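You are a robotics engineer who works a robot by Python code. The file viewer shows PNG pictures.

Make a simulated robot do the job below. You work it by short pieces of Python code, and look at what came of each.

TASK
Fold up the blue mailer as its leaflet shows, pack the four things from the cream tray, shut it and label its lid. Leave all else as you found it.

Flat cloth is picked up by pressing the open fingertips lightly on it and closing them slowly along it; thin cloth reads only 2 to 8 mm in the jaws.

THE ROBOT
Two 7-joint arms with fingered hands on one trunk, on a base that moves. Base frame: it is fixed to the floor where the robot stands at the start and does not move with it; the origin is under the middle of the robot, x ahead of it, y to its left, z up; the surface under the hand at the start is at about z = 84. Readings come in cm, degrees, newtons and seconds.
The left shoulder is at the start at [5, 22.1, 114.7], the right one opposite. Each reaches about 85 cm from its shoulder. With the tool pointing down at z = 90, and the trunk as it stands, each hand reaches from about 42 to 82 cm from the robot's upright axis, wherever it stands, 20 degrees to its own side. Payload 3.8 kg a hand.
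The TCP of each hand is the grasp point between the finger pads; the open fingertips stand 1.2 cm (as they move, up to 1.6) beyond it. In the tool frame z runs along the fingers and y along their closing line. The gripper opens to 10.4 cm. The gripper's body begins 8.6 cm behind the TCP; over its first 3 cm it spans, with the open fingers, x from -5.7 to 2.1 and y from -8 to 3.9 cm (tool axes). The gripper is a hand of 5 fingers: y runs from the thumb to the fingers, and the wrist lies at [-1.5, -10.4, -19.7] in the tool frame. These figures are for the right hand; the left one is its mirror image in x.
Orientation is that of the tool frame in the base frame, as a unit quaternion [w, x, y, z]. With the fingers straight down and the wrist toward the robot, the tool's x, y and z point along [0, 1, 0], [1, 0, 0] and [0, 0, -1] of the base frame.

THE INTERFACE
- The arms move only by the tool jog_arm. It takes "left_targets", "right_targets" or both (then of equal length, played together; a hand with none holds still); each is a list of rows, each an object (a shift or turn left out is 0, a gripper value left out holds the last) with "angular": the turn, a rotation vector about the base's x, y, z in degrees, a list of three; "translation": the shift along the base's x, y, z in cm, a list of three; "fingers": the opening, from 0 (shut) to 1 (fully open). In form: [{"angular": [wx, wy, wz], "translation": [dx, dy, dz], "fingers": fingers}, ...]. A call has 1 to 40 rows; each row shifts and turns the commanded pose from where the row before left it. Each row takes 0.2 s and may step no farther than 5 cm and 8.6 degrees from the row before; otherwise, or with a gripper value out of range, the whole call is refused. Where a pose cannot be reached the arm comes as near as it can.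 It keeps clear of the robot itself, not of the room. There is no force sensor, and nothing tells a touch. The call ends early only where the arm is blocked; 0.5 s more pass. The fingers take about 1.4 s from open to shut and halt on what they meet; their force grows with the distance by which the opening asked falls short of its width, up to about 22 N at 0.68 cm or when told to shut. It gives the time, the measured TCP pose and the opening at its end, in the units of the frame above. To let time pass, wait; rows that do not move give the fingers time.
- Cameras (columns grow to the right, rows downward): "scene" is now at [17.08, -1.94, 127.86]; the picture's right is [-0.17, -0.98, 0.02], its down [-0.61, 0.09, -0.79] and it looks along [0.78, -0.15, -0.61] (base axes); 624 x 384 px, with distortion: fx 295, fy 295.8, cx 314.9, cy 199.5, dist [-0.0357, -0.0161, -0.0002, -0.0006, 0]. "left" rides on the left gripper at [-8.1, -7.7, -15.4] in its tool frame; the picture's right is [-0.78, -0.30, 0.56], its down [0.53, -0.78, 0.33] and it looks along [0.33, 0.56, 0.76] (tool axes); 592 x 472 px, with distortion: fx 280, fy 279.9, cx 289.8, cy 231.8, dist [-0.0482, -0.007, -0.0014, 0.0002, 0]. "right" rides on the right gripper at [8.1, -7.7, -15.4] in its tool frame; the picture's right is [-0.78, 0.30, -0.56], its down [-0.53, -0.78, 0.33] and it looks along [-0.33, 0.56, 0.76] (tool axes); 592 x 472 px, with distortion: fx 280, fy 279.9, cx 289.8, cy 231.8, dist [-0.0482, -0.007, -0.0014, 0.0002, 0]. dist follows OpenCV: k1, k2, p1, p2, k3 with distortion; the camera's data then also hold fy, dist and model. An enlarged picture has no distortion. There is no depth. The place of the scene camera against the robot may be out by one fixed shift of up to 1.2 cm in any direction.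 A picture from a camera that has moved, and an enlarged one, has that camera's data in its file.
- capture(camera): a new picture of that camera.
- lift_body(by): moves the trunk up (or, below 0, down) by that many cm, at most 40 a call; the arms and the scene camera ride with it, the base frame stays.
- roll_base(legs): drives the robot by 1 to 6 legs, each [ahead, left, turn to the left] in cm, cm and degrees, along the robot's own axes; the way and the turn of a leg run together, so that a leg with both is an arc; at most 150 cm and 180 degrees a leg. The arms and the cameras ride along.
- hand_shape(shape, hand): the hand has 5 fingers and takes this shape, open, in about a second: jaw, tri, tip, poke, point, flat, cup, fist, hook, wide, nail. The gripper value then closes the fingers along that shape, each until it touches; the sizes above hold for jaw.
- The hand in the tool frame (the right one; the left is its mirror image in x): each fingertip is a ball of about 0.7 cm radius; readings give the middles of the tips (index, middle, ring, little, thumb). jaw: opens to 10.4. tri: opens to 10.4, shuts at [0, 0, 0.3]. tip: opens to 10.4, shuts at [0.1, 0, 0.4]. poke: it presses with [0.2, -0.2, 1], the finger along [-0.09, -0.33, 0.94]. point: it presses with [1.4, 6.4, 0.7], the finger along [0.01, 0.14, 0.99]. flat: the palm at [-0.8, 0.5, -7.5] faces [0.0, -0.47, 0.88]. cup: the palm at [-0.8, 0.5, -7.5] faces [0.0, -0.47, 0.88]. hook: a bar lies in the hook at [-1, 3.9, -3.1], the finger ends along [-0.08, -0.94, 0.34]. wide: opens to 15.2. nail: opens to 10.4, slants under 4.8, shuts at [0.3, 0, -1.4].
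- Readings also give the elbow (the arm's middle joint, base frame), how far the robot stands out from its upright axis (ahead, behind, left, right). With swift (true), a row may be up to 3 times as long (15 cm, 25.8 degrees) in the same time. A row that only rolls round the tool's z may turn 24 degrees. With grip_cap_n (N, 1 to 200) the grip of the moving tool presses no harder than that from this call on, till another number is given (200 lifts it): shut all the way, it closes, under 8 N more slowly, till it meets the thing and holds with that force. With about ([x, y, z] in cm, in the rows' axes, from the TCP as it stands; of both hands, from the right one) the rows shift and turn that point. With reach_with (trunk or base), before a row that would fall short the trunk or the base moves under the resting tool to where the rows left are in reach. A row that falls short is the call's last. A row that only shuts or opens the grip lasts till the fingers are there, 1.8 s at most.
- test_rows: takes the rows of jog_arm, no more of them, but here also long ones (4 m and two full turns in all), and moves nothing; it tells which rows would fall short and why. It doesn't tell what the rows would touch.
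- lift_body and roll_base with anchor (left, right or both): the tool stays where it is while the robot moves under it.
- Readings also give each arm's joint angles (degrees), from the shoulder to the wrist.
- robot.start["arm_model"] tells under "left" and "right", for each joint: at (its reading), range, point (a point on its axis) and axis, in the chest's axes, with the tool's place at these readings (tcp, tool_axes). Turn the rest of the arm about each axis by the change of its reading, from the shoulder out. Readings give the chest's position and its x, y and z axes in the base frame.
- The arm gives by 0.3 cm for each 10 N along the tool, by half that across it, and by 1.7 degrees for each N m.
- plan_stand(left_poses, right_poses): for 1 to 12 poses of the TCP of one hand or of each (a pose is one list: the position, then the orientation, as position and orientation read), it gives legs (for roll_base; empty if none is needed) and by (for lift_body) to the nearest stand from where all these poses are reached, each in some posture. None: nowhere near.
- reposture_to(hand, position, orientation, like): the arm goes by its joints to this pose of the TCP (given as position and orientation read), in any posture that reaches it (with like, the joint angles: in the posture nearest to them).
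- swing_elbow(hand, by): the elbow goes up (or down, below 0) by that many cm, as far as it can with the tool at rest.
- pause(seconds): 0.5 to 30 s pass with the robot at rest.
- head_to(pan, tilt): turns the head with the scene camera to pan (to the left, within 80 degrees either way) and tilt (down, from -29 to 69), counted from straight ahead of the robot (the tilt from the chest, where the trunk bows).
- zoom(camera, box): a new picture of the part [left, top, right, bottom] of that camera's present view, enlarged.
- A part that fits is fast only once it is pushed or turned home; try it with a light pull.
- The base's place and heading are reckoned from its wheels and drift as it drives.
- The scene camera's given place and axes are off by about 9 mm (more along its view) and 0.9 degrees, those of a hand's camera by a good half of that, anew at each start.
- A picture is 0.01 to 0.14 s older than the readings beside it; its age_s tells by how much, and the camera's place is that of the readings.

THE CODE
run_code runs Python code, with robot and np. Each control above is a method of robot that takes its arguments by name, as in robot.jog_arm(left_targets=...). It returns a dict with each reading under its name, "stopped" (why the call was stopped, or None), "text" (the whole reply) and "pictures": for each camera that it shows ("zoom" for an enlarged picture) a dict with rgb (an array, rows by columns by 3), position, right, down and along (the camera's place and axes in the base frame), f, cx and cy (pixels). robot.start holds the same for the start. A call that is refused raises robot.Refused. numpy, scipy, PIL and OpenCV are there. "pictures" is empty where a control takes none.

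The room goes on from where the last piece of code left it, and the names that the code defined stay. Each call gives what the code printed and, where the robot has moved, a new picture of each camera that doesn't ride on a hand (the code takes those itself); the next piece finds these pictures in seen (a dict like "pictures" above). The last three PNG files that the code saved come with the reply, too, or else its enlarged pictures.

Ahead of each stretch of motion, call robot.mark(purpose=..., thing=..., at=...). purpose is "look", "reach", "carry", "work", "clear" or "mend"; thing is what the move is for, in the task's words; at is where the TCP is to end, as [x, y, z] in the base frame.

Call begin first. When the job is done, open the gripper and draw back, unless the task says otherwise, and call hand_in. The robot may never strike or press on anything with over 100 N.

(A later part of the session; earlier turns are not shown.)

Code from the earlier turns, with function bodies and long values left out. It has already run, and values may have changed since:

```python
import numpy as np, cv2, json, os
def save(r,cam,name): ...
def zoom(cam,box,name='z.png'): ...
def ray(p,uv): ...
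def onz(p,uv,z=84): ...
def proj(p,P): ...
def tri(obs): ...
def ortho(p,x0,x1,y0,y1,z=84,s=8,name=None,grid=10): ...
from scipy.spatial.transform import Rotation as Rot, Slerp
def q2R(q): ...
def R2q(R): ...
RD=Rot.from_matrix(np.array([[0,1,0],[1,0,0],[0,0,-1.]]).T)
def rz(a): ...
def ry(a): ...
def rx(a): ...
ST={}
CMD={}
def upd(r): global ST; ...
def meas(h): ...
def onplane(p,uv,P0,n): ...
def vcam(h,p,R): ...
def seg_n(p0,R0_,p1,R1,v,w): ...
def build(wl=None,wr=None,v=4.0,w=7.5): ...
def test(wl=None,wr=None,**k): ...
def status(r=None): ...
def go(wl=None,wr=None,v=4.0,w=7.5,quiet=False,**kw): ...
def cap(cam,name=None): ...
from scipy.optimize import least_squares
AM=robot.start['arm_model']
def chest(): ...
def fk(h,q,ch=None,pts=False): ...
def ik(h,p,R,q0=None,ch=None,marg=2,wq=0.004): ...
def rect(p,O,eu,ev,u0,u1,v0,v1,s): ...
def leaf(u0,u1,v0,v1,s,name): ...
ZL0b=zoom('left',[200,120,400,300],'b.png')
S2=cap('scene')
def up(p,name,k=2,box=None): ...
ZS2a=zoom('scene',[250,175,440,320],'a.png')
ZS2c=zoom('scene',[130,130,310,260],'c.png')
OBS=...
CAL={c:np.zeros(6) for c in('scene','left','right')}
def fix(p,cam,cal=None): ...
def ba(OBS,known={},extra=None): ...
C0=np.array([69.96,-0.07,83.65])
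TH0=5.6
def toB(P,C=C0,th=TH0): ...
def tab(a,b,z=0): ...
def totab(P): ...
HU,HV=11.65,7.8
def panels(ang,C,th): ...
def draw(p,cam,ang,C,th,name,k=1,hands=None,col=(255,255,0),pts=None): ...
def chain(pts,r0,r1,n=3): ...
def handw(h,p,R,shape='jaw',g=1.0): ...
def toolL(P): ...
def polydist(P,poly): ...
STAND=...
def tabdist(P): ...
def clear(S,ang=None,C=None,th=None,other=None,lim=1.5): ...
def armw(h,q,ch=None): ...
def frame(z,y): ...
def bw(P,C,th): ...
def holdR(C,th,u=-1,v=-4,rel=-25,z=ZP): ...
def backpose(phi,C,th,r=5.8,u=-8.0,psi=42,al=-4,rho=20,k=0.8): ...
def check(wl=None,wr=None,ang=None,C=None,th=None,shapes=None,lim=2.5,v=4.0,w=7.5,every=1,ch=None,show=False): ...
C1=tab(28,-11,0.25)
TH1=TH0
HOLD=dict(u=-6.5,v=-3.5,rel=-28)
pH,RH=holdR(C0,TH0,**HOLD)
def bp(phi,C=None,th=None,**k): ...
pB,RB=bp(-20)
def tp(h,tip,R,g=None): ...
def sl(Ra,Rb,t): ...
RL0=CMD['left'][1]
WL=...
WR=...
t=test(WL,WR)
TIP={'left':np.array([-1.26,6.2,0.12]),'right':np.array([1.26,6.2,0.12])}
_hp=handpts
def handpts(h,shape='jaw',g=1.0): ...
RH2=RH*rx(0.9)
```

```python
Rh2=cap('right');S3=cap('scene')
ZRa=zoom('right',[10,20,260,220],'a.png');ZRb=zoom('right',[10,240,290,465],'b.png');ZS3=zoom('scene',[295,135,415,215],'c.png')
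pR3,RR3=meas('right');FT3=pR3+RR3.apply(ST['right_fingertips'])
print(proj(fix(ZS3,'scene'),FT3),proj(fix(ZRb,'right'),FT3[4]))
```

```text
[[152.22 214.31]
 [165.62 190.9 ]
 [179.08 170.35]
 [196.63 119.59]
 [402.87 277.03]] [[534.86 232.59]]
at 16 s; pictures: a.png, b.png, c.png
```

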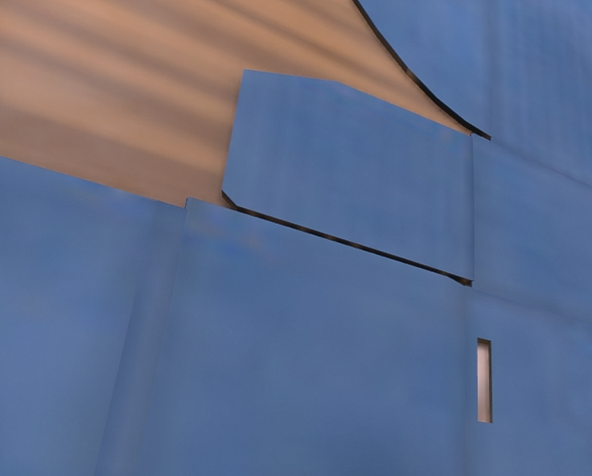

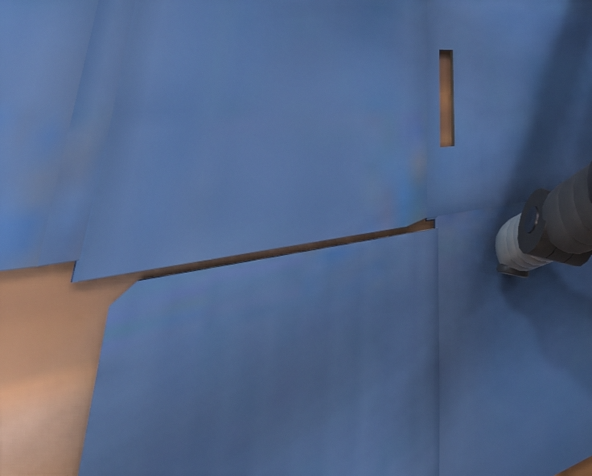

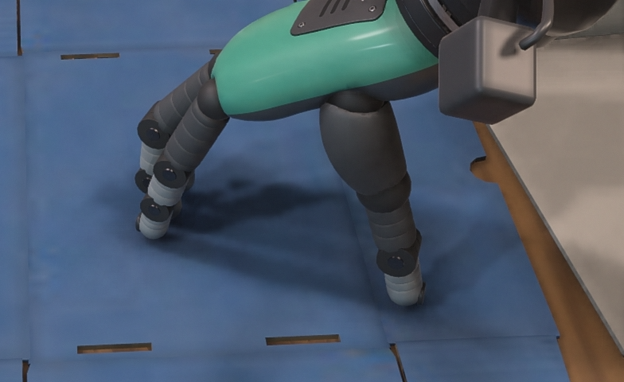

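```python
pL0,RL0_=np.array(robot.start['left_position']),q2R(robot.start['left_orientation']);FL=pL0+RL0_.apply(robot.start['left_fingertips'])
KN=dict(ri=FT3[0],rt=FT3[4],li=FL[0],lm=FL[1],lr=FL[2],lt=FL[4])
OBS2=OBS+[('right',ZRa,dict(nSBl=(484,339),nSBr=(485,422),eBnt=(244,70),eBnc=(339,82),nOb=(187,197))),
('right',ZRb,dict(nSFl=(446.5,50),nSFr=(447.5,146),nOf=(73,283),rt=(521,244))),
('scene',ZS3,dict(ri=(152.5,225),rt=(404,289),nSBl=(77,350),nSBr=(151,347),nSFl=(266,341.5),nSFr=(339,339),fSBl=(61,57),fSBr=(119,56),Fn=(558,337))),
('scene',ZS2c,dict(lt=(161,333),li=(258,167),lm=(228,167),lr=(198,160))),
('left',ZL0b,dict(li=(246,263),lm=(204,290),lr=(157,310)))]
flat=['nSBl','nSBr','nSFl','nSFr','nIb','nIf','nOb','nOf','eBnt','eFnt','Fn','fSBl','fSBr','fSFl','fIb']
X=ba(OBS2,KN,extra=lambda X:[(X[k][2]-84.35)/0.25 for k in flat]);print(CAL)
sn=(X['nSBl']+X['nSFr'])/2;vv=X['nSBl']-X['nSFr']+X['nOb']-X['nOf'];uu=X['fSBl']-X['nSBl']+X['fIb']-X['nIb']
print(np.degrees(np.arctan2(-vv[0],vv[1])),np.degrees(np.arctan2(uu[1],uu[0])))
TH0=5.75;half=np.linalg.norm(X['fSBl']-X['nSBl'])/2
C0=sn+rz(TH0).apply([half,0,0]);C0[2]=84.35;print(C0,half)
for k,v in X.items(): print(k,v,toB(v,C0,TH0)[0])
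ZT=84.08
print('table',onz(fix(S2,'scene'),[(205.5,345),(590,307),(257,56),(392,54)],ZT),onz(fix(ZL0b,'left'),[(441,362),(519,470)],ZT))
```

```text
res scene eBnc [-0.34  2.73]
res scene eBfc [ 2.52 -2.51]
res scene tnr [ 1.63 -2.04]
res right eBnc [2.96 0.15]
res right nSBr [-2.02  1.49]
res right nSFl [-2.5  -0.37]
res right nSFr [-2.36  2.74]
res right tnr [-3.61  0.98]
res scene li [-1.36  2.82]
{'scene': array([-0.33,  0.51, -0.14, -0.99, -0.75,  0.3 ]), 'left': array([-0.13,  0.1 , -0.45, -0.44,  0.51,  1.04]), 'right': array([ 0.35,  0.28,  0.47, -0.25,  0.11,  0.27])}
6.3174311672423284 6.215603422147911
[70.03 -0.09 84.35] 11.165867787103856
nSBl [58.32  4.41 84.18] [-11.21   5.64  -0.17]
nSBr [58.68  1.26 84.19] [-11.16   2.48  -0.16]
nSFl [59.19 -3.66 84.23] [-11.14  -2.47  -0.12]
nSFr [59.53 -6.82 84.25] [-11.13  -5.64  -0.1 ]
nIb [42.17  4.07 84.12] [-27.3    6.93  -0.23]
nIf [ 43.7  -10.01  84.13] [-27.19  -7.24  -0.22]
nOb [49.89  5.63 84.11] [-19.47   7.71  -0.24]
nOf [51.63 -9.83 84.14] [-19.29  -7.85  -0.21]
eBnt [49.99 11.22 84.16] [-18.81  13.26  -0.19]
eBnc [52.35 12.83 84.12] [-16.3   14.63  -0.23]
eFnt [ 52.85 -15.36  84.21] [-18.63 -13.48  -0.14]
eFnc [ 55.41 -16.33  84.25] [-16.18 -14.69  -0.1 ]
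Fn [ 60.13 -16.28  84.22] [-11.47 -15.12  -0.13]
stn [ 49.43 -20.97  84.23] [-22.59 -18.71  -0.12]
brn [ 57.7  -20.31  84.29] [-14.3  -18.88  -0.06]
fSBl [80.52  6.81 84.36] [11.12  5.82  0.01]
fSBr [81.15  3.69 84.18] [11.44  2.64 -0.17]
fSFl [81.29 -1.21 84.48] [11.09 -2.25  0.13]
fIb [96.4   9.99 84.39] [27.24  7.38  0.04]
eBft [88.1  15.46 83.8 ] [19.53 13.66 -0.55]
eBfc [84.58 16.48 84.02] [16.13 15.02 -0.33]
stf [ 90.05 -12.15  84.79] [ 18.71 -14.01   0.44]
brf [ 82.21 -15.03  84.65] [ 10.62 -16.09   0.3 ]
wn1 [49.95 25.16 84.07] [-17.45  27.13  -0.28]
wn2 [50.59 19.38 84.22] [-17.4   21.32  -0.13]
wf1 [84.36 28.96 84.19] [17.16 27.46 -0.16]
wf2 [84.65 22.97 84.32] [16.86 21.47 -0.03]
tnr [ 38.65 -42.31  83.87] [-35.45 -38.87  -0.48]
table [[ 31.01  16.53  84.08]
 [ 38.56 -42.19  84.08]
 [152.17  32.58  84.08]
 [159.26 -27.81  84.08]] [[50.46 19.45 84.08]
 [45.28 18.65 84.08]]
at 16 s; pictures: none, as the robot has not moved
```

```python
T0=np.array([31.0,16.6,ZT]);TA=7.4;TH0=6.2;C0=np.array([69.95,0.0,84.3])
for k in STAND: STAND[k]=STAND[k]+[0.1,0.1,0.5]
C1=tab(28,-11,0.25);TH1=TH0
RH3=RH*rx(-0.8);ZPR=85.1
d=C1-C0;d[2]=0;print(d)
p0=np.array([pH[0],pH[1],ZPR])
robot.mark(purpose='carry',thing='blue mailer',at=[float(x) for x in p0+d])
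go(wr=[(p0+d*0.04+[0,0.15,0],RH3,1,1),(p0+d,RH3,1)],v=2.2)
print(ST['right_fingertips'])
S=cap('scene');draw(S,'scene',{},C1,TH1,'a.png',2)
Rr=cap('right');draw(Rr,'right',{},C1,TH1,'b.png',1.5)
```

```text
[-9.77  9.3   0.  ]
left [49.83 20.04 74.62] err [ 0.08 -0.06  0.13] rot err [ 0.2 -0.1  0.2] w 9.61 J [12.0, -1.4, 18.1, 48.1, 150.8, -81.0, -117.1] elb [9.75, 22.3, 85.83]
right [54.06  5.01 85.37] err [-0.01 -0.1   0.27] rot err [ 0.1 -0.2  0.1] w 9.54 J [54.3, 12.4, -45.0, 83.8, 55.1, -74.1, -22.6] elb [27.44, -26.46, 95.87]
t 18.5 chest [1.06, 0.06, 115.08] base [-0.07, 0.18, 0.1] stopped None
[[0.58, 5.8, 0.28], [-1.12, 5.92, 0.28], [-2.73, 5.88, 0.14], [-4.26, 5.69, -1.85], [0.03, -5.88, 0.16]]
at 19 s; pictures: scene, a.png, b.png
```

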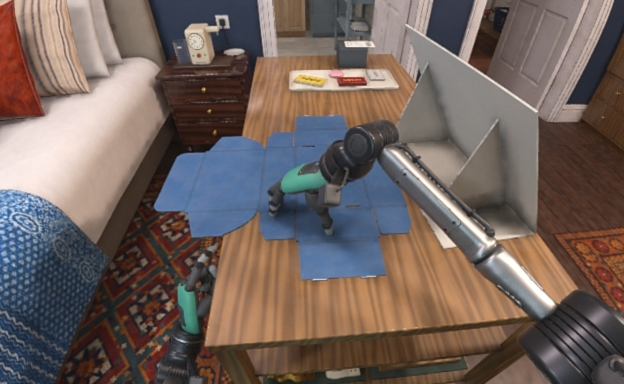

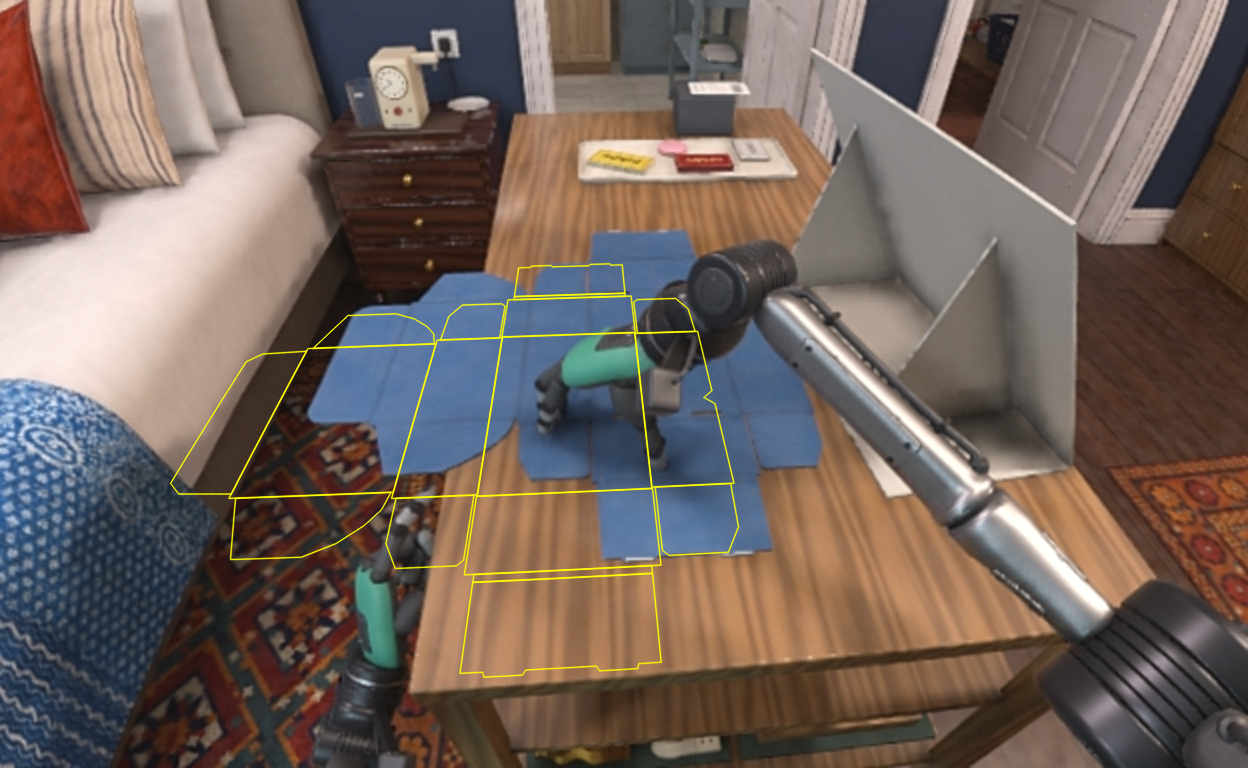

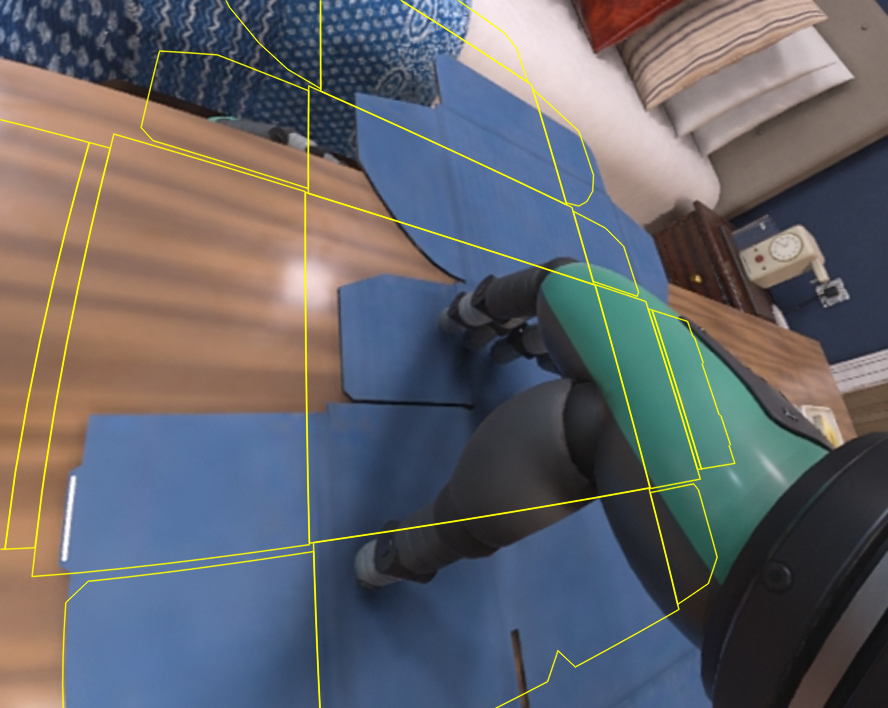

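```python
Z=zoom('scene',[250,175,440,320],'a.png');draw(Z,'scene',{},C0,TH0,'a.png',2)
Z2=zoom('right',[200,330,320,426],'b.png');Z3=zoom('right',[270,170,390,266],'c.png')
print(Z['position'],ZS2a['position'],Z['along']-ZS2a['along'])
```

```text
[ 16.59   0.56 126.69] [ 16.62   0.56 126.68] [0. 0. 0.]
at 22 s; pictures: a.png, b.png, c.png
```

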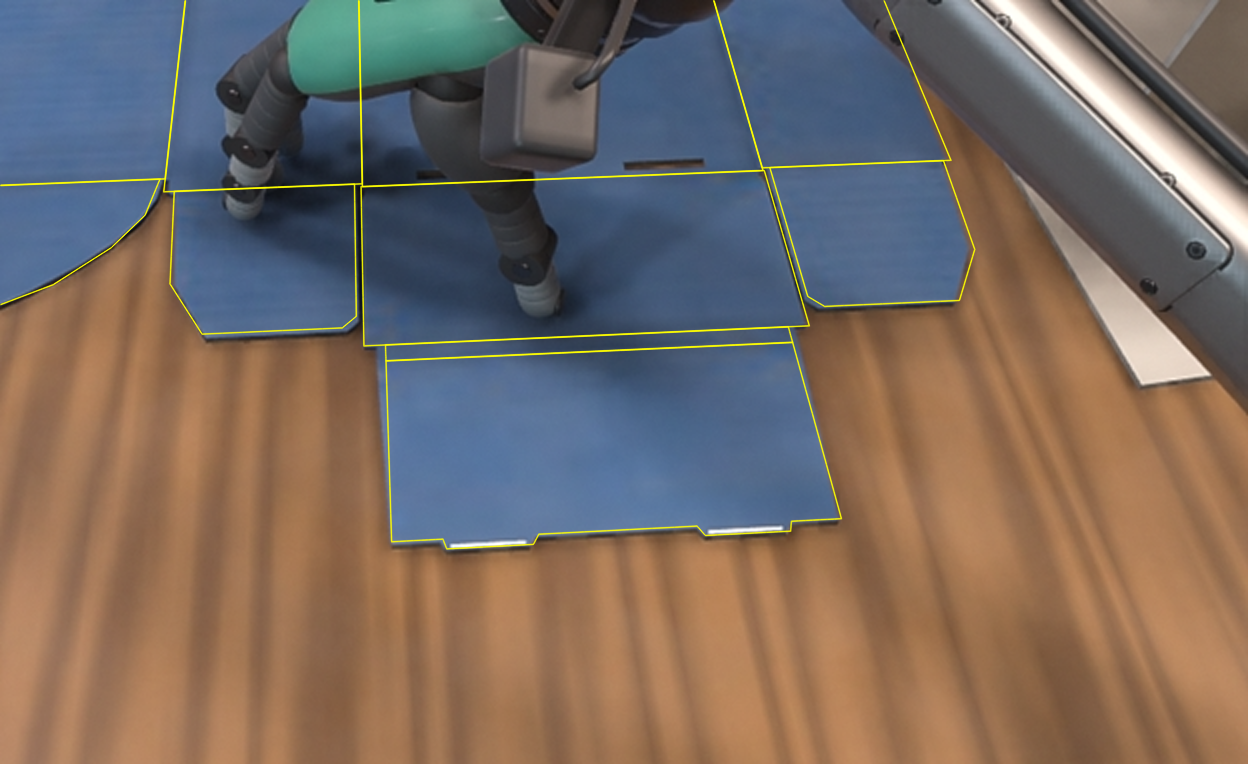

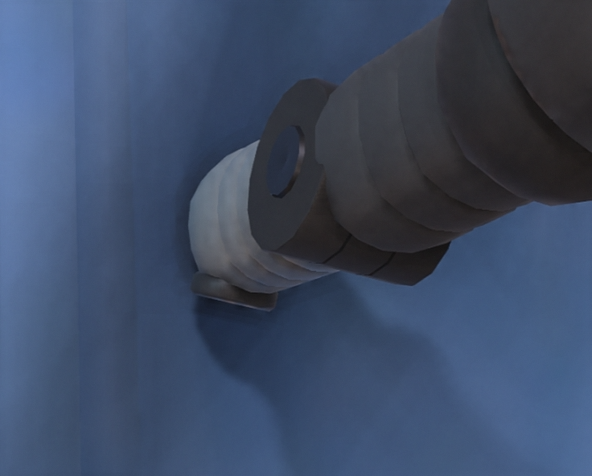

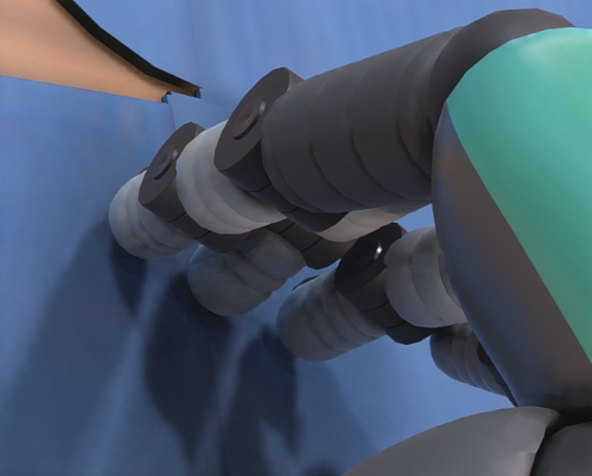

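```python
robot.mark(purpose='mend',thing='blue mailer',at=[64,-3,84])
r=robot.hand_shape(shape='wide',hand='right');upd(r);print(ST['right_fingertips'],ST['right_width']);status()
```

```text
[[0.64, 8.21, -1.3], [-1.17, 8.07, -1.11], [-2.78, 8.22, -1.47], [-4.54, 7.66, -3.63], [-0.08, -8.27, -1.42]] 14.88
left [49.84 20.05 74.61] err [ 0.09 -0.05  0.12] rot err [ 0.2 -0.1  0.2] w 9.61 J [12.0, -1.4, 18.1, 48.1, 150.8, -80.9, -117.1] elb [9.75, 22.3, 85.83]
right [53.92  5.03 85.01] err [-0.15 -0.08 -0.09] rot err [-0.1  0.1  0.1] w 14.88 J [54.4, 12.3, -45.0, 83.5, 55.3, -74.3, -22.7] elb [27.26, -26.16, 96.45]
t 23.3 chest [1.07, 0.07, 115.07] base [-0.07, 0.18, 0.1] stopped None
at 23 s; pictures: scene
```

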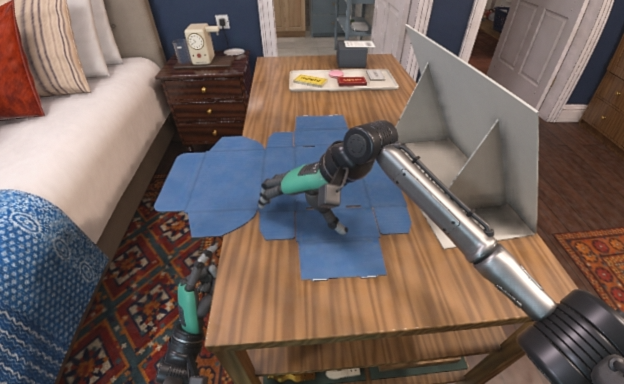

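```python
_hp2=handpts
def handpts(h,shape='jaw',g=1.0):
    if shape!='wide': return _hp2(h,shape,g)
    S=_hp2('right','jaw',1.0).copy()
    mcp=[(0.9,2.5,-8.3),(-1.1,2.5,-8.3),(-2.9,2.2,-8.6),(-4.6,1.6,-9.2)];tips=[[0.64,8.21,-1.3],[-1.17,8.07,-1.11],[-2.78,8.22,-1.47],[-4.54,7.66,-3.63]]
    for i in range(4):
        m=np.array(mcp[i]);t=np.array(tips[i]);S[10*i:10*i+10]=chain([m,m+(t-m)*.57+[0,.3,-.2],m+(t-m)*.8+[0,.15,-.1],t],1.2,0.7)
    S[40:50]=chain([np.array([0.4,-2.6,-9.0]),np.array([0.2,-5.2,-5.4]),np.array([0.1,-6.9,-3.1]),np.array([-0.08,-8.27,-1.42])],1.7,0.7)
    if h=='left': S[:,0]*=-1
    return S
pH,_=holdR(C0,TH0,u=-6,v=-3,rel=-28,z=83.45)
robot.mark(purpose='reach',thing='blue mailer',at=[float(x) for x in pH])
go(wr=[(pH+[0,0,1.1],RH3,1),(pH,RH3,1,2)],v=3.5)
print(ST['right_fingertips'])
robot.mark(purpose='carry',thing='blue mailer',at=[float(x) for x in pH+d])
go(wr=[(pH+d*0.25,RH3,1)],v=1.5)
print(ST['right_fingertips'])
S=cap('scene');draw(S,'scene',{},C0+d*0.25,TH0,'a.png',2)
Z2=zoom('right',[150,330,300,450],'b.png')
```

```text
left [49.84 20.04 74.6 ] err [ 0.09 -0.06  0.11] rot err [ 0.2 -0.1  0.2] w 9.61 J [12.0, -1.4, 18.1, 48.1, 150.8, -80.9, -117.1] elb [9.75, 22.3, 85.83]
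right [64.32 -3.69 83.52] err [ 0.01 -0.06  0.07] rot err [0.2 0.1 0.1] w 15.16 J [65.3, 9.8, -38.9, 52.1, 64.5, -71.6, -47.5] elb [30.65, -25.09, 100.94]
t 24.9 chest [1.07, 0.07, 115.08] base [-0.07, 0.18, 0.1] stopped None
[[0.61, 8.3, -1.5], [-1.1, 8.32, -1.29], [-2.7, 8.41, -1.63], [-4.62, 7.77, -3.82], [-0.02, -8.4, -1.49]]
left [49.84 20.05 74.6 ] err [ 0.09 -0.05  0.11] rot err [ 0.2 -0.1  0.2] w 9.61 J [12.0, -1.4, 18.1, 48.1, 150.8, -81.0, -117.1] elb [9.99, 22.32, 86.0]
right [61.86 -1.43 83.64] err [-0.01 -0.12  0.19] rot err [-0.1  0.1  0. ] w 15.18 J [61.3, 11.0, -40.2, 61.6, 62.1, -71.9, -40.8] elb [29.58, -26.0, 98.84]
t 25.7 chest [1.07, 0.08, 115.07] base [-0.07, 0.18, 0.1] stopped None
[[0.61, 8.3, -1.5], [-1.1, 8.32, -1.29], [-2.7, 8.41, -1.63], [-4.62, 7.77, -3.82], [0.04, -8.43, -1.61]]
at 26 s; pictures: scene, a.png, b.png
```

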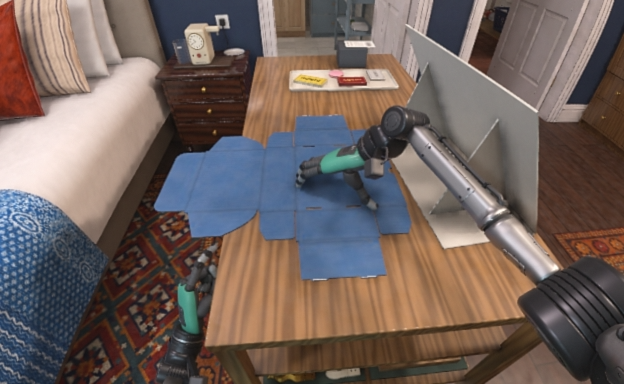

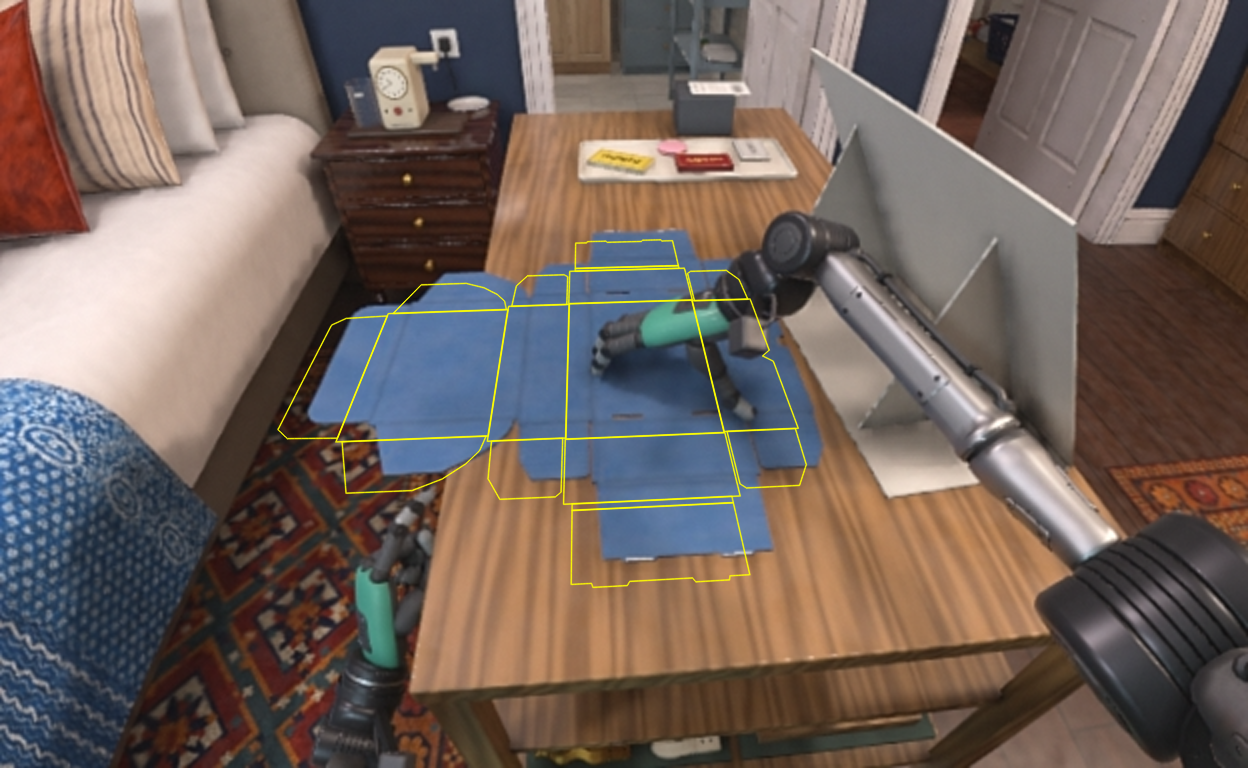

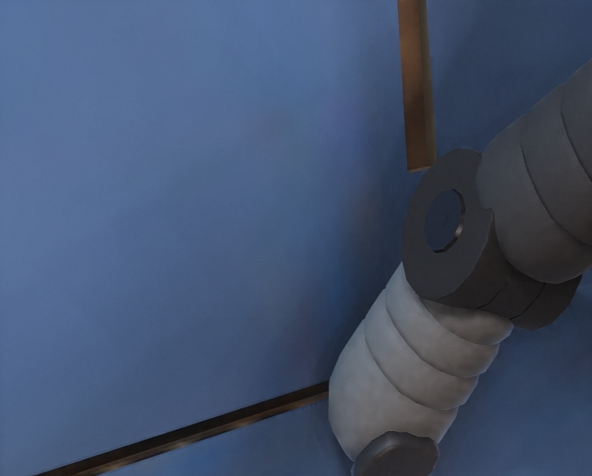

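```python
robot.mark(purpose='mend',thing='blue mailer',at=[61.9,-1.4,83])
p=CMD['right'][0].copy();p[2]=82.95
go(wr=[(p,RH3,1,2)])
p,R=meas('right');print(ST['right_fingertips'],(p+R.apply(ST['right_fingertips']))[:,2])
Z2=zoom('right',[150,352,300,472],'b.png');Z3=zoom('scene',[285,150,395,220],'c.png')
```

```text
left [49.79 20.03 74.63] err [ 0.04 -0.07  0.14] rot err [ 0.2 -0.1  0.2] w 9.61 J [12.0, -1.4, 18.1, 48.0, 150.8, -81.0, -117.2] elb [9.99, 22.32, 86.0]
right [61.9  -1.26 83.44] err [0.03 0.05 0.49] rot err [-0.  -0.2  0.1] w 15.18 J [61.3, 10.7, -40.2, 61.1, 62.1, -71.6, -41.2] elb [29.49, -25.37, 98.93]
t 26.6 chest [1.04, -0.05, 115.23] base [-0.07, 0.18, 0.1] stopped None
[[0.61, 8.3, -1.5], [-1.1, 8.4, -1.39], [-2.7, 8.41, -1.63], [-4.62, 7.77, -3.82], [0.04, -8.43, -1.61]] [85.06 84.96 85.2  87.39 84.92]
at 27 s; pictures: scene, b.png, c.png
```

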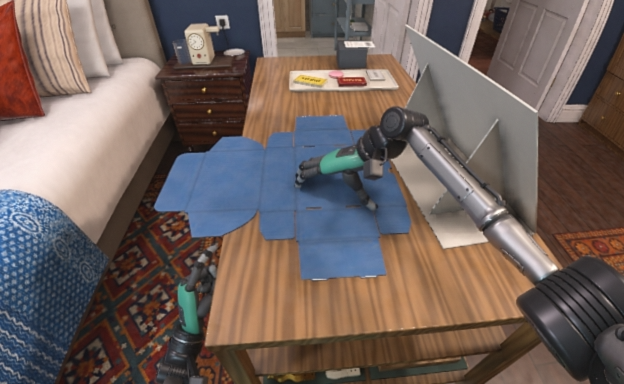

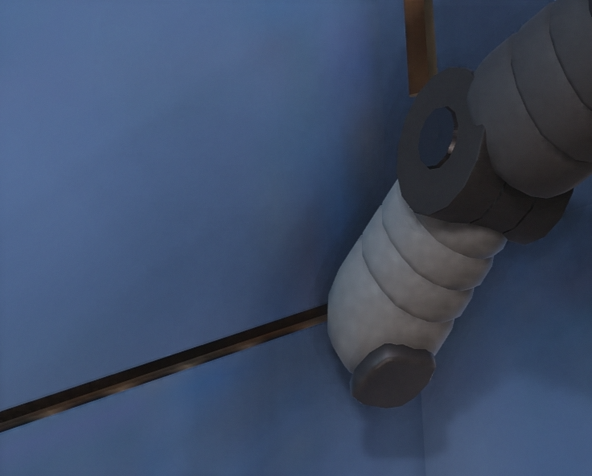

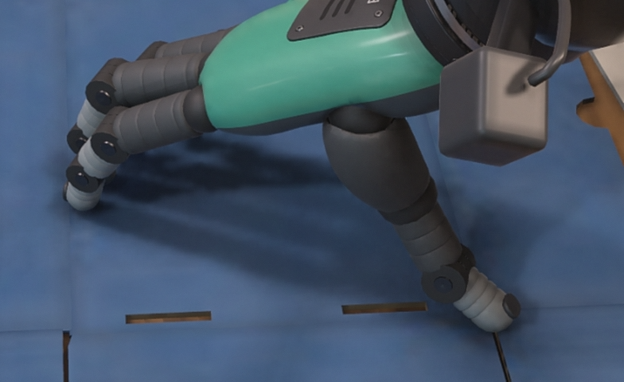

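```python
C0[2]=84.25;ZT=84.0;T0[2]=ZT;C1=tab(28,-11,0.25)
p=CMD['right'][0].copy();p[2]=83.05
robot.mark(purpose='carry',thing='blue mailer',at=[float(x) for x in p+d])
go(wr=[(p+d*0.25,RH3,1)],v=1.5)
print(ST['right_fingertips'])
S=cap('scene');draw(S,'scene',{},C0+d*0.25,TH0,'a.png',2)
```

```text
left [49.81 20.03 74.63] err [ 0.06 -0.07  0.14] rot err [ 0.2 -0.1  0.2] w 9.61 J [12.0, -1.4, 18.1, 48.0, 150.8, -81.0, -117.1] elb [9.99, 22.32, 86.0]
right [59.53  0.81 83.51] err [ 0.1  -0.21  0.46] rot err [-0.2 -0.3  0. ] w 15.18 J [58.3, 11.2, -41.5, 68.7, 59.5, -71.8, -35.4] elb [28.82, -25.8, 97.82]
t 27.7 chest [1.07, -0.06, 115.22] base [-0.07, 0.18, 0.1] stopped None
[[0.61, 8.3, -1.5], [-1.17, 8.38, -1.39], [-2.7, 8.41, -1.63], [-4.62, 7.77, -3.82], [-0.06, -8.48, -1.49]]
at 28 s; pictures: scene, a.png
```

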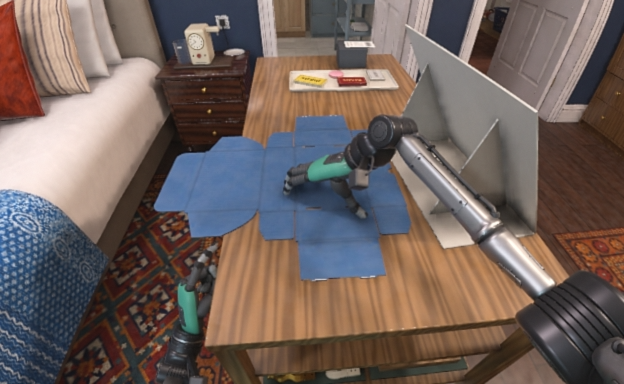

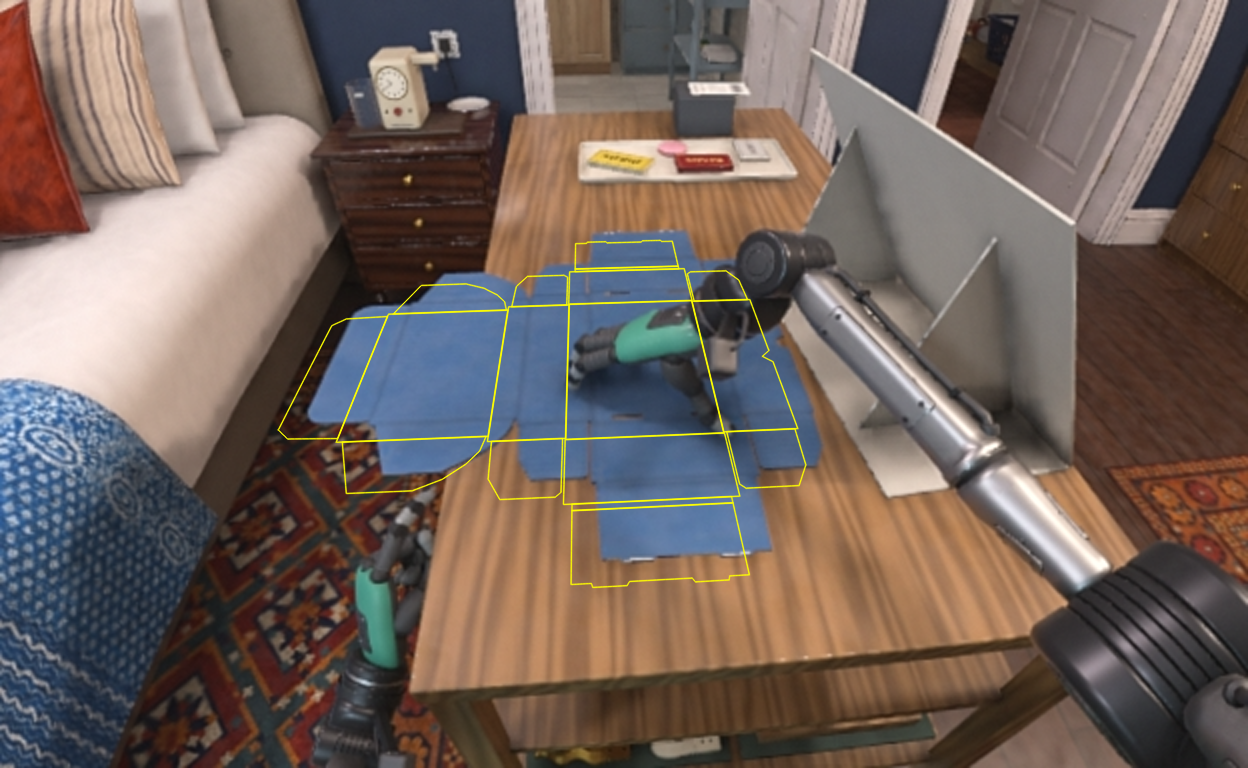

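```python
import time
AX={h:np.array(AM[h]['axis'])/np.linalg.norm(AM[h]['axis'],axis=1)[:,None] for h in AM};PT={h:np.array(AM[h]['point']) for h in AM}
KK={h:[np.array([[0,-a[2],a[1]],[a[2],0,-a[0]],[-a[1],a[0],0]]) for a in AX[h]] for h in AM};K2={h:[k@k for k in KK[h]] for h in AM};I3=np.eye(3)
def fkm(h,q,ch):
    m=AM[h];c,A=ch;R=A;t=c;P=[];an=np.radians(np.array(q)-m['at'])
    for i in range(7):
        pt=PT[h][i];P.append(R@pt+t);Ri=I3+np.sin(an[i])*KK[h][i]+(1-np.cos(an[i]))*K2[h][i];t=t+R@(pt-Ri@pt);R=R@Ri
    return R@m['tcp']+t,R@np.array(m['tool_axes']).T,np.array(P)
def fk(h,q,ch=None,pts=False):
    p,R,P=fkm(h,q,ch if ch is not None else chest());return (p,Rot.from_matrix(R),P) if pts else (p,Rot.from_matrix(R))
class Poly:
    def __init__(s,poly,half=0.13):
        n=np.cross(poly[1]-poly[0],poly[2]-poly[1]);n/=np.linalg.norm(n);e1=poly[1]-poly[0];e1=e1/np.linalg.norm(e1)
        s.o=poly[0];s.A=np.array([e1,np.cross(n,e1),n]);c=((poly-s.o)@s.A.T)[:,:2]
        c=cv2.convexHull(c.astype('f4'),clockwise=False).reshape(-1,2).astype(float);s.c=c;s.e=np.roll(c,-1,0)-c;s.l=(s.e**2).sum(1);s.h=half
    def d(s,P):
        Q=(P-s.o)@s.A.T;w=Q[:,None,:2]-s.c;t=np.clip((w*s.e).sum(2)/s.l,0,1);dd=((w-t[...,None]*s.e)**2).sum(2).min(1)
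        cr=s.e[:,0]*w[...,1]-s.e[:,1]*w[...,0];ins=(cr>=0).all(1)|(cr<=0).all(1)
        return np.sqrt(np.where(ins,0,dd)+Q[:,2]**2)-s.h
def boxpolys(ang,C,th,skip=()):
    pp,FR=panels(ang,C,th);return {n:Poly(P-FR[n][0].apply([0,0,0.13])) for n,P in pp.items() if n not in skip}
def solve(h,tipt,target,q0,Rref=None,shape='point',g=1.0,polys={},other=None,mp=0.6,mt=1.2,wR=0.02,wq=0.01,ch=None,free=(7,8,9),extra=None,side=None):
    ch=ch or chest();S=handpts(h,shape,g);rg=np.array(AM[h]['range']);st=[Poly(P,0.2) for P in STAND.values()]
    m=np.full(len(S)+7,mp);m[list(free)]=-0.3;m[62:]=max(mp,1.5);mtb=np.full(len(S)+7,mt);mtb[list(free)]=0.3;mtb[62:]=2.5
    rad=np.r_[S[:,3],np.linspace(3.2,5,7)];lin=np.linspace(0,1,7)[:,None];q0=np.array(q0,float)
    def f(q):
        p,R,P=fkm(h,q,ch);W=np.vstack([S[:,:3]@R.T+p,P[5]+(P[3]-P[5])*lin])
        r=[(p+R@tipt-target)*10,wq*(q-q0),0.05*np.maximum(0,np.maximum(rg[:,0]+10-q,q-rg[:,1]+10)),np.maximum(0,mtb-(tabdist(W)-rad))]
        if Rref is not None: r.append(wR*(Rot.from_matrix(R)*Rref.inv()).as_rotvec(degrees=True))
        for o in polys.values(): r.append(np.maximum(0,m-(o.d(W)-rad)))
        for o in st: r.append(np.maximum(0,2.5-(o.d(W)-rad)))
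        if other is not None: r.append(np.maximum(0,2-(np.linalg.norm(W[:,None]-other[None,:,:3],axis=2)-rad[:,None]-other[None,:,3]).min(1)))
        if extra: r.append(np.atleast_1d(extra(p,R,W,rad)))
        return np.concatenate(r)
    s=least_squares(f,np.clip(q0,rg[:,0]+2.1,rg[:,1]-2.1),bounds=(rg[:,0]+2,rg[:,1]-2),max_nfev=40,x_scale=10)
    p,R,P=fkm(h,s.x,ch);R=Rot.from_matrix(R);return np.array(target)-R.apply(tipt),R,s.x,s.cost
C0=C0+[-0.1,0.05,0]
pH,_=holdR(C0,TH0,u=-6,v=-3.5,rel=-28,z=83.05);HR=handw('right',pH+[0,0,0.4],RH3,'wide')
def backtip(phi,r,u=-8.5,C=None,th=None):
    e=np.array([0,np.cos(np.radians(phi)),np.sin(np.radians(phi))]);n=np.array([0,-e[2],e[1]])
    return bw(np.array([u,HV,0])+r*e-0.95*n,C0 if C is None else C,TH0 if th is None else th)
q=np.array(ST['left_joint angles']);Rp=CMD['left'][1];KEY=[]
t0=time.time()
for phi,r_ in[(-7,15.6),(0,15.6),(15,15.3),(30,14.2),(45,12),(60,9.5),(75,7),(90,6.3),(105,6.3),(120,6.3)]:
    a={'B':max(phi,0)};tg=backtip(phi,r_,u=-9.3)
    Rref=rz(TH0)*rx(0.75*phi)*rz(-35)*ry(6+phi*0.12)*rx(-20)*frame([1,0,0],[0,0,1])
    p,R,q,c=solve('left',TIP['left'],tg,q,Rref,polys=boxpolys(a,C0,TH0),other=HR,mp=0.3,wR=0.03,wq=0.004)
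    print(phi,tg,q.round(0),round(c,2),round(np.degrees((R*Rp.inv()).magnitude())),R.apply([0,0,1]),clear(np.vstack([handw('left',p,R,'point'),armw('left',q)]),a,C0,TH0,HR,lim=1.5),'|',clear(HR,a,C0,TH0,lim=1));Rp=R;KEY.append((p,R,None))
print(time.time()-t0)
```

```text
-7 [58.1  22.08 81.41] [  21.    3.   17.   44.  146.  -72. -122.] 0.03 13 [ 0.81 -0.58 -0.07] table:1.2(idx9) | table:-0.0(mid9) bot:-0.3(mid9) F:-0.2(thumb9) eFL:0.9(thumb9)
0 [58.08 22.31 83.3 ] [  23.    3.   17.   41.  146.  -76. -127.] 0.04 6 [ 0.83 -0.56 -0.01] table:1.5(idx9) L:-0.0(idx9) WL:0.2(idx6) | table:-0.0(mid9) bot:-0.3(mid9) F:-0.2(thumb9) eFL:0.9(thumb9)
15 [58.14 21.74 87.29] [  13.    2.   17.   67.  140.  -61. -125.] 0.04 12 [ 0.86 -0.49 -0.13] L:-0.0(idx9) WL:0.3(idx6) | table:-0.0(mid9) bot:-0.3(mid9) F:-0.2(thumb9) eFL:0.9(thumb9)
30 [58.38 19.5  90.53] [   6.    6.   12.   87.  129.  -46. -117.] 0.03 13 [ 0.85 -0.44 -0.29] L:-0.0(idx9) WL:0.2(idx6) | table:-0.0(mid9) bot:-0.3(mid9) F:-0.2(thumb9) eFL:0.9(thumb9)
45 [58.77 15.9  92.06] [   5.   13.    7.   98.  108.  -39. -100.] 0.05 15 [ 0.79 -0.4  -0.46] L:-0.0(idx9) WL:0.2(idx6) | table:-0.0(mid9) bot:-0.3(mid9) F:-0.2(thumb9) eFL:0.9(thumb9)
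60 [59.16 12.34 92.  ] [  5.  12.   3. 108.  77. -35. -77.] 0.05 12 [ 0.76 -0.27 -0.59] B:1.2(idx9) L:-0.0(idx9) WL:0.2(idx6) | table:-0.0(mid9) bot:-0.3(mid9) F:-0.2(thumb9) eFL:0.9(thumb9)
75 [59.47  9.51 90.77] [  5.   7.   0. 113.  53. -38. -69.] 0.03 12 [ 0.76 -0.11 -0.64] B:-0.0(idx9) eBL:0.7(idx6) L:0.1(idx8) WL:0.2(idx6) | table:-0.0(mid9) bot:-0.3(mid9) F:-0.2(thumb9) eFL:0.9(thumb9)
90 [59.66  7.74 90.55] [  6.   1.  -3. 117.  34. -40. -69.] 0.02 13 [ 0.79  0.06 -0.61] B:-0.0(idx9) eBL:0.4(idx6) L:0.3(idx6) WL:0.3(idx6) | table:-0.0(mid9) bot:-0.3(mid9) F:-0.2(thumb9) eFL:0.9(thumb9)
105 [59.84  6.09 90.58] [  8.  -3.  -7. 119.  14. -49. -66.] 0.02 12 [ 0.77  0.21 -0.6 ] B:-0.0(idx9) eBL:0.4(idx6) L:0.3(idx6) WL:0.3(idx6) | table:-0.0(mid9) bot:-0.3(mid9) F:-0.2(thumb9) eFL:0.9(thumb9)
120 [60.01  4.49 90.18] [ 12.  -7. -14. 119.  -3. -56. -65.] 0.01 13 [ 0.74  0.36 -0.57] B:-0.0(idx9) eBL:0.4(idx6) L:0.3(idx6) WL:0.3(idx6) | table:-0.0(mid9) bot:-0.3(mid9) F:-0.2(thumb9) eFL:0.9(thumb9)
6.415560960769653
at 28 s; pictures: none, as the robot has not moved
```

```python
p=CMD['right'][0].copy()
WR=[(p+[0.5,-0.5,1.3],RH3,1),(pH+[0,0,1.3],RH3,1),(pH,RH3,1,2)]
k0=KEY[0]
WL=[(CMD['left'][0]*0.7+k0[0]*0.3,sl(CMD['left'][1],k0[1],0.3),None),k0,None]
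test(WL,WR);t=test(wl=KEY)
robot.mark(purpose='reach',thing='blue mailer',at=[float(x) for x in pH])
go(WL,WR,v=3.5)
robot.mark(purpose='work',thing='back wall of the mailer',at=[float(x) for x in KEY[4][0]])
go(wl=KEY[1:5],v=2.2)
S=cap('scene');draw(S,'scene',{'B':45},C0,TH0,'a.png',2)
Rr=cap('right');draw(Rr,'right',{'B':45},C0,TH0,'b.png',1.5)
```

```text
5 rows: every row is in reach
left fingertips at the last pose, as now bent (base frame): [[58.0, 22.0, 81.5], [52.7, 25.4, 74.7], [53.0, 26.8, 73.9], [53.3, 28.0, 73.6], [54.8, 22.4, 78.9]]
right fingertips at the last pose, as now bent (base frame): [[66.8, 3.7, 84.7], [68.6, 3.2, 84.6], [70.0, 2.6, 84.9], [71.5, 1.3, 87.0], [61.2, -12.0, 84.5]]
20 rows: every row is in reach
left fingertips at the last pose, as now bent (base frame): [[60.0, 4.4, 90.2], [53.2, 9.0, 94.6], [53.4, 9.7, 96.1], [53.7, 9.9, 97.3], [56.3, 6.0, 90.9]]
left [57.11 21.62 75.4 ] err [0.16 0.13 0.19] rot err [ 0.2 -0.1  0. ] w 9.61 J [20.8, 2.1, 18.0, 44.4, 144.0, -72.0, -122.1] elb [14.25, 23.82, 86.85]
right [64.26 -4.04 83.44] err [-0.    0.04  0.39] rot err [ 0.  -0.1  0.1] w 15.18 J [64.8, 9.9, -38.1, 52.3, 64.1, -71.8, -48.0] elb [30.39, -25.43, 100.93]
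t 29.2 chest [1.07, -0.04, 115.23] base [-0.07, 0.18, 0.1] stopped None
left [57.3  19.47 86.98] err [-0.08  0.1   0.02] rot err [ 0.3 -0.1  0.1] w 9.61 J [4.7, 21.9, 0.3, 98.5, 121.1, -31.0, -105.9] elb [6.54, 33.17, 87.45]
right [64.29 -4.06 83.49] err [0.03 0.02 0.44] rot err [ 0.1 -0.2  0.1] w 15.18 J [64.7, 10.0, -38.0, 52.3, 64.2, -71.7, -48.2] elb [30.39, -25.43, 100.93]
t 31.3 chest [1.05, 0.13, 115.11] base [-0.07, 0.18, 0.1] stopped None
at 31 s; pictures: scene, a.png, b.png
```

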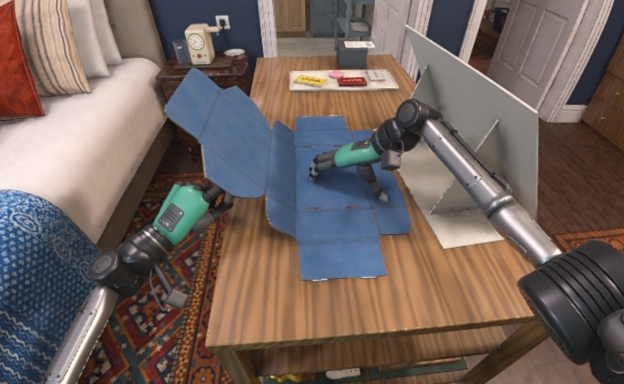

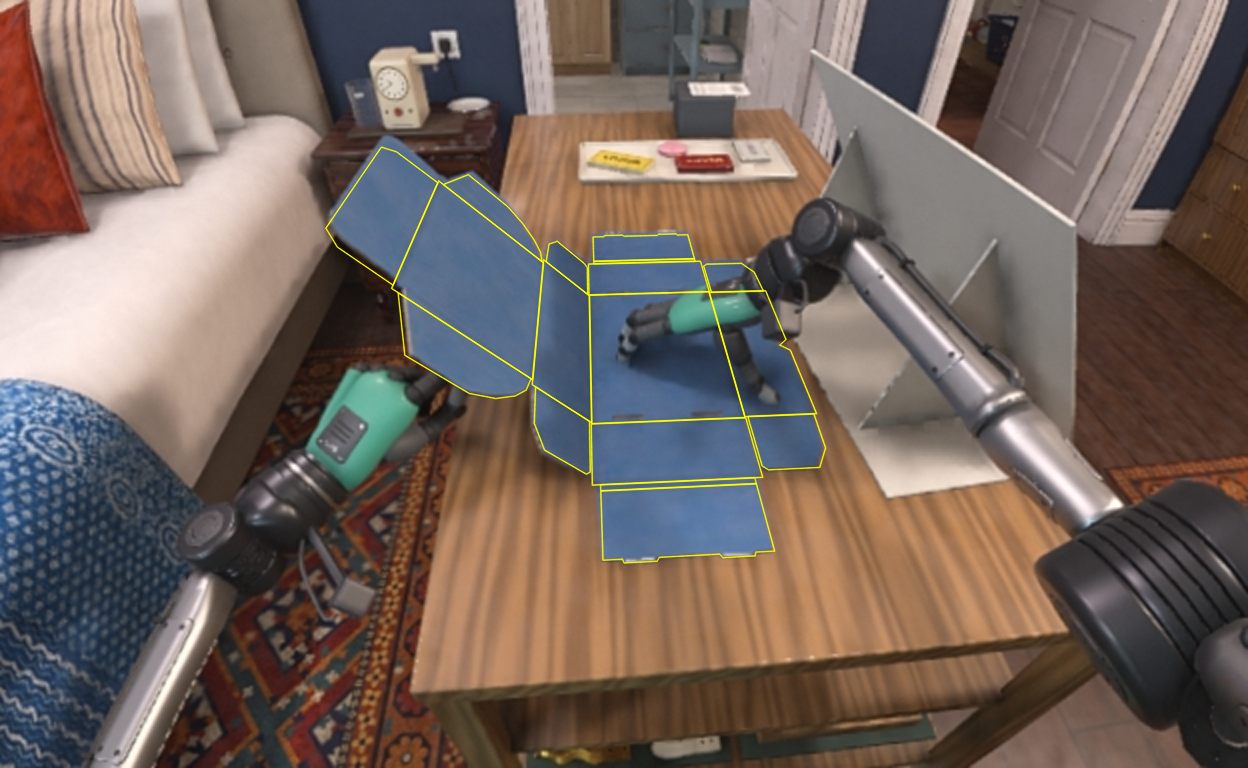

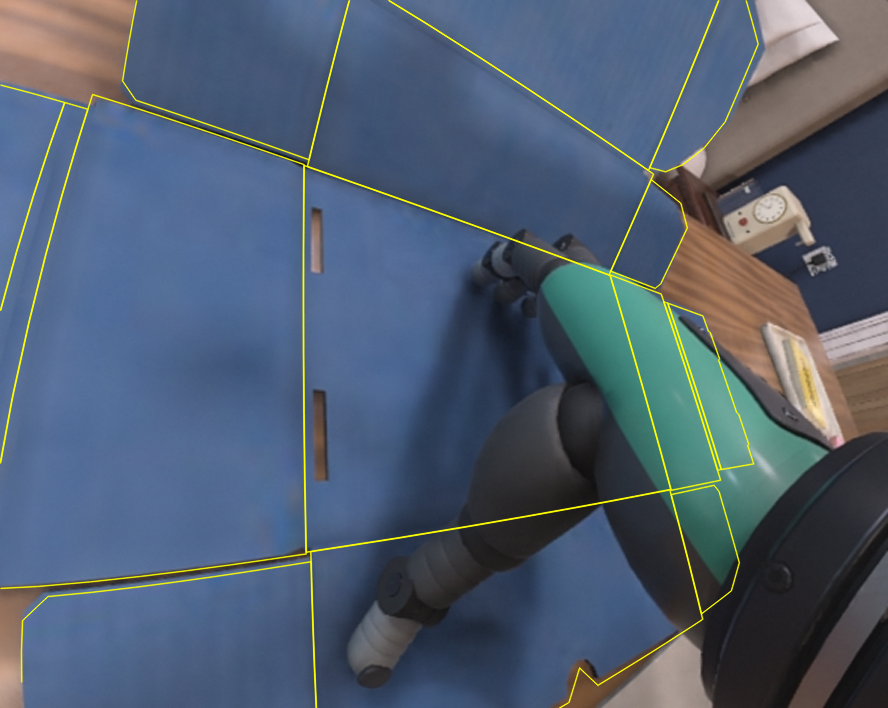

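```python
robot.mark(purpose='work',thing='back wall of the mailer',at=[float(x) for x in KEY[8][0]])
go(wl=KEY[5:9],v=2.2,quiet=True)
Sa=cap('scene');draw(Sa,'scene',{'B':105},C0,TH0,'a.png',2)
go(wl=[KEY[7],KEY[6]],v=2.2)
S=cap('scene');draw(S,'scene',{'B':90},C0,TH0,'b.png',2)
```

```text
left [57.42 14.5  87.54] err [0.13 0.02 0.03] rot err [ 0.1  0.  -0.1] w 9.61 J [8.0, 27.3, -12.1, 112.7, 46.7, -23.6, -45.3] elb [7.84, 35.13, 88.37]
right [64.37 -4.16 83.58] err [ 0.11 -0.08  0.53] rot err [-0.1 -0.2  0.1] w 15.18 J [64.9, 9.9, -38.1, 52.1, 64.1, -71.8, -48.1] elb [30.39, -25.43, 100.93]
t 35.2 chest [1.05, 0.09, 115.09] base [-0.07, 0.18, 0.1] stopped None
at 35 s; pictures: scene, a.png, b.png
```

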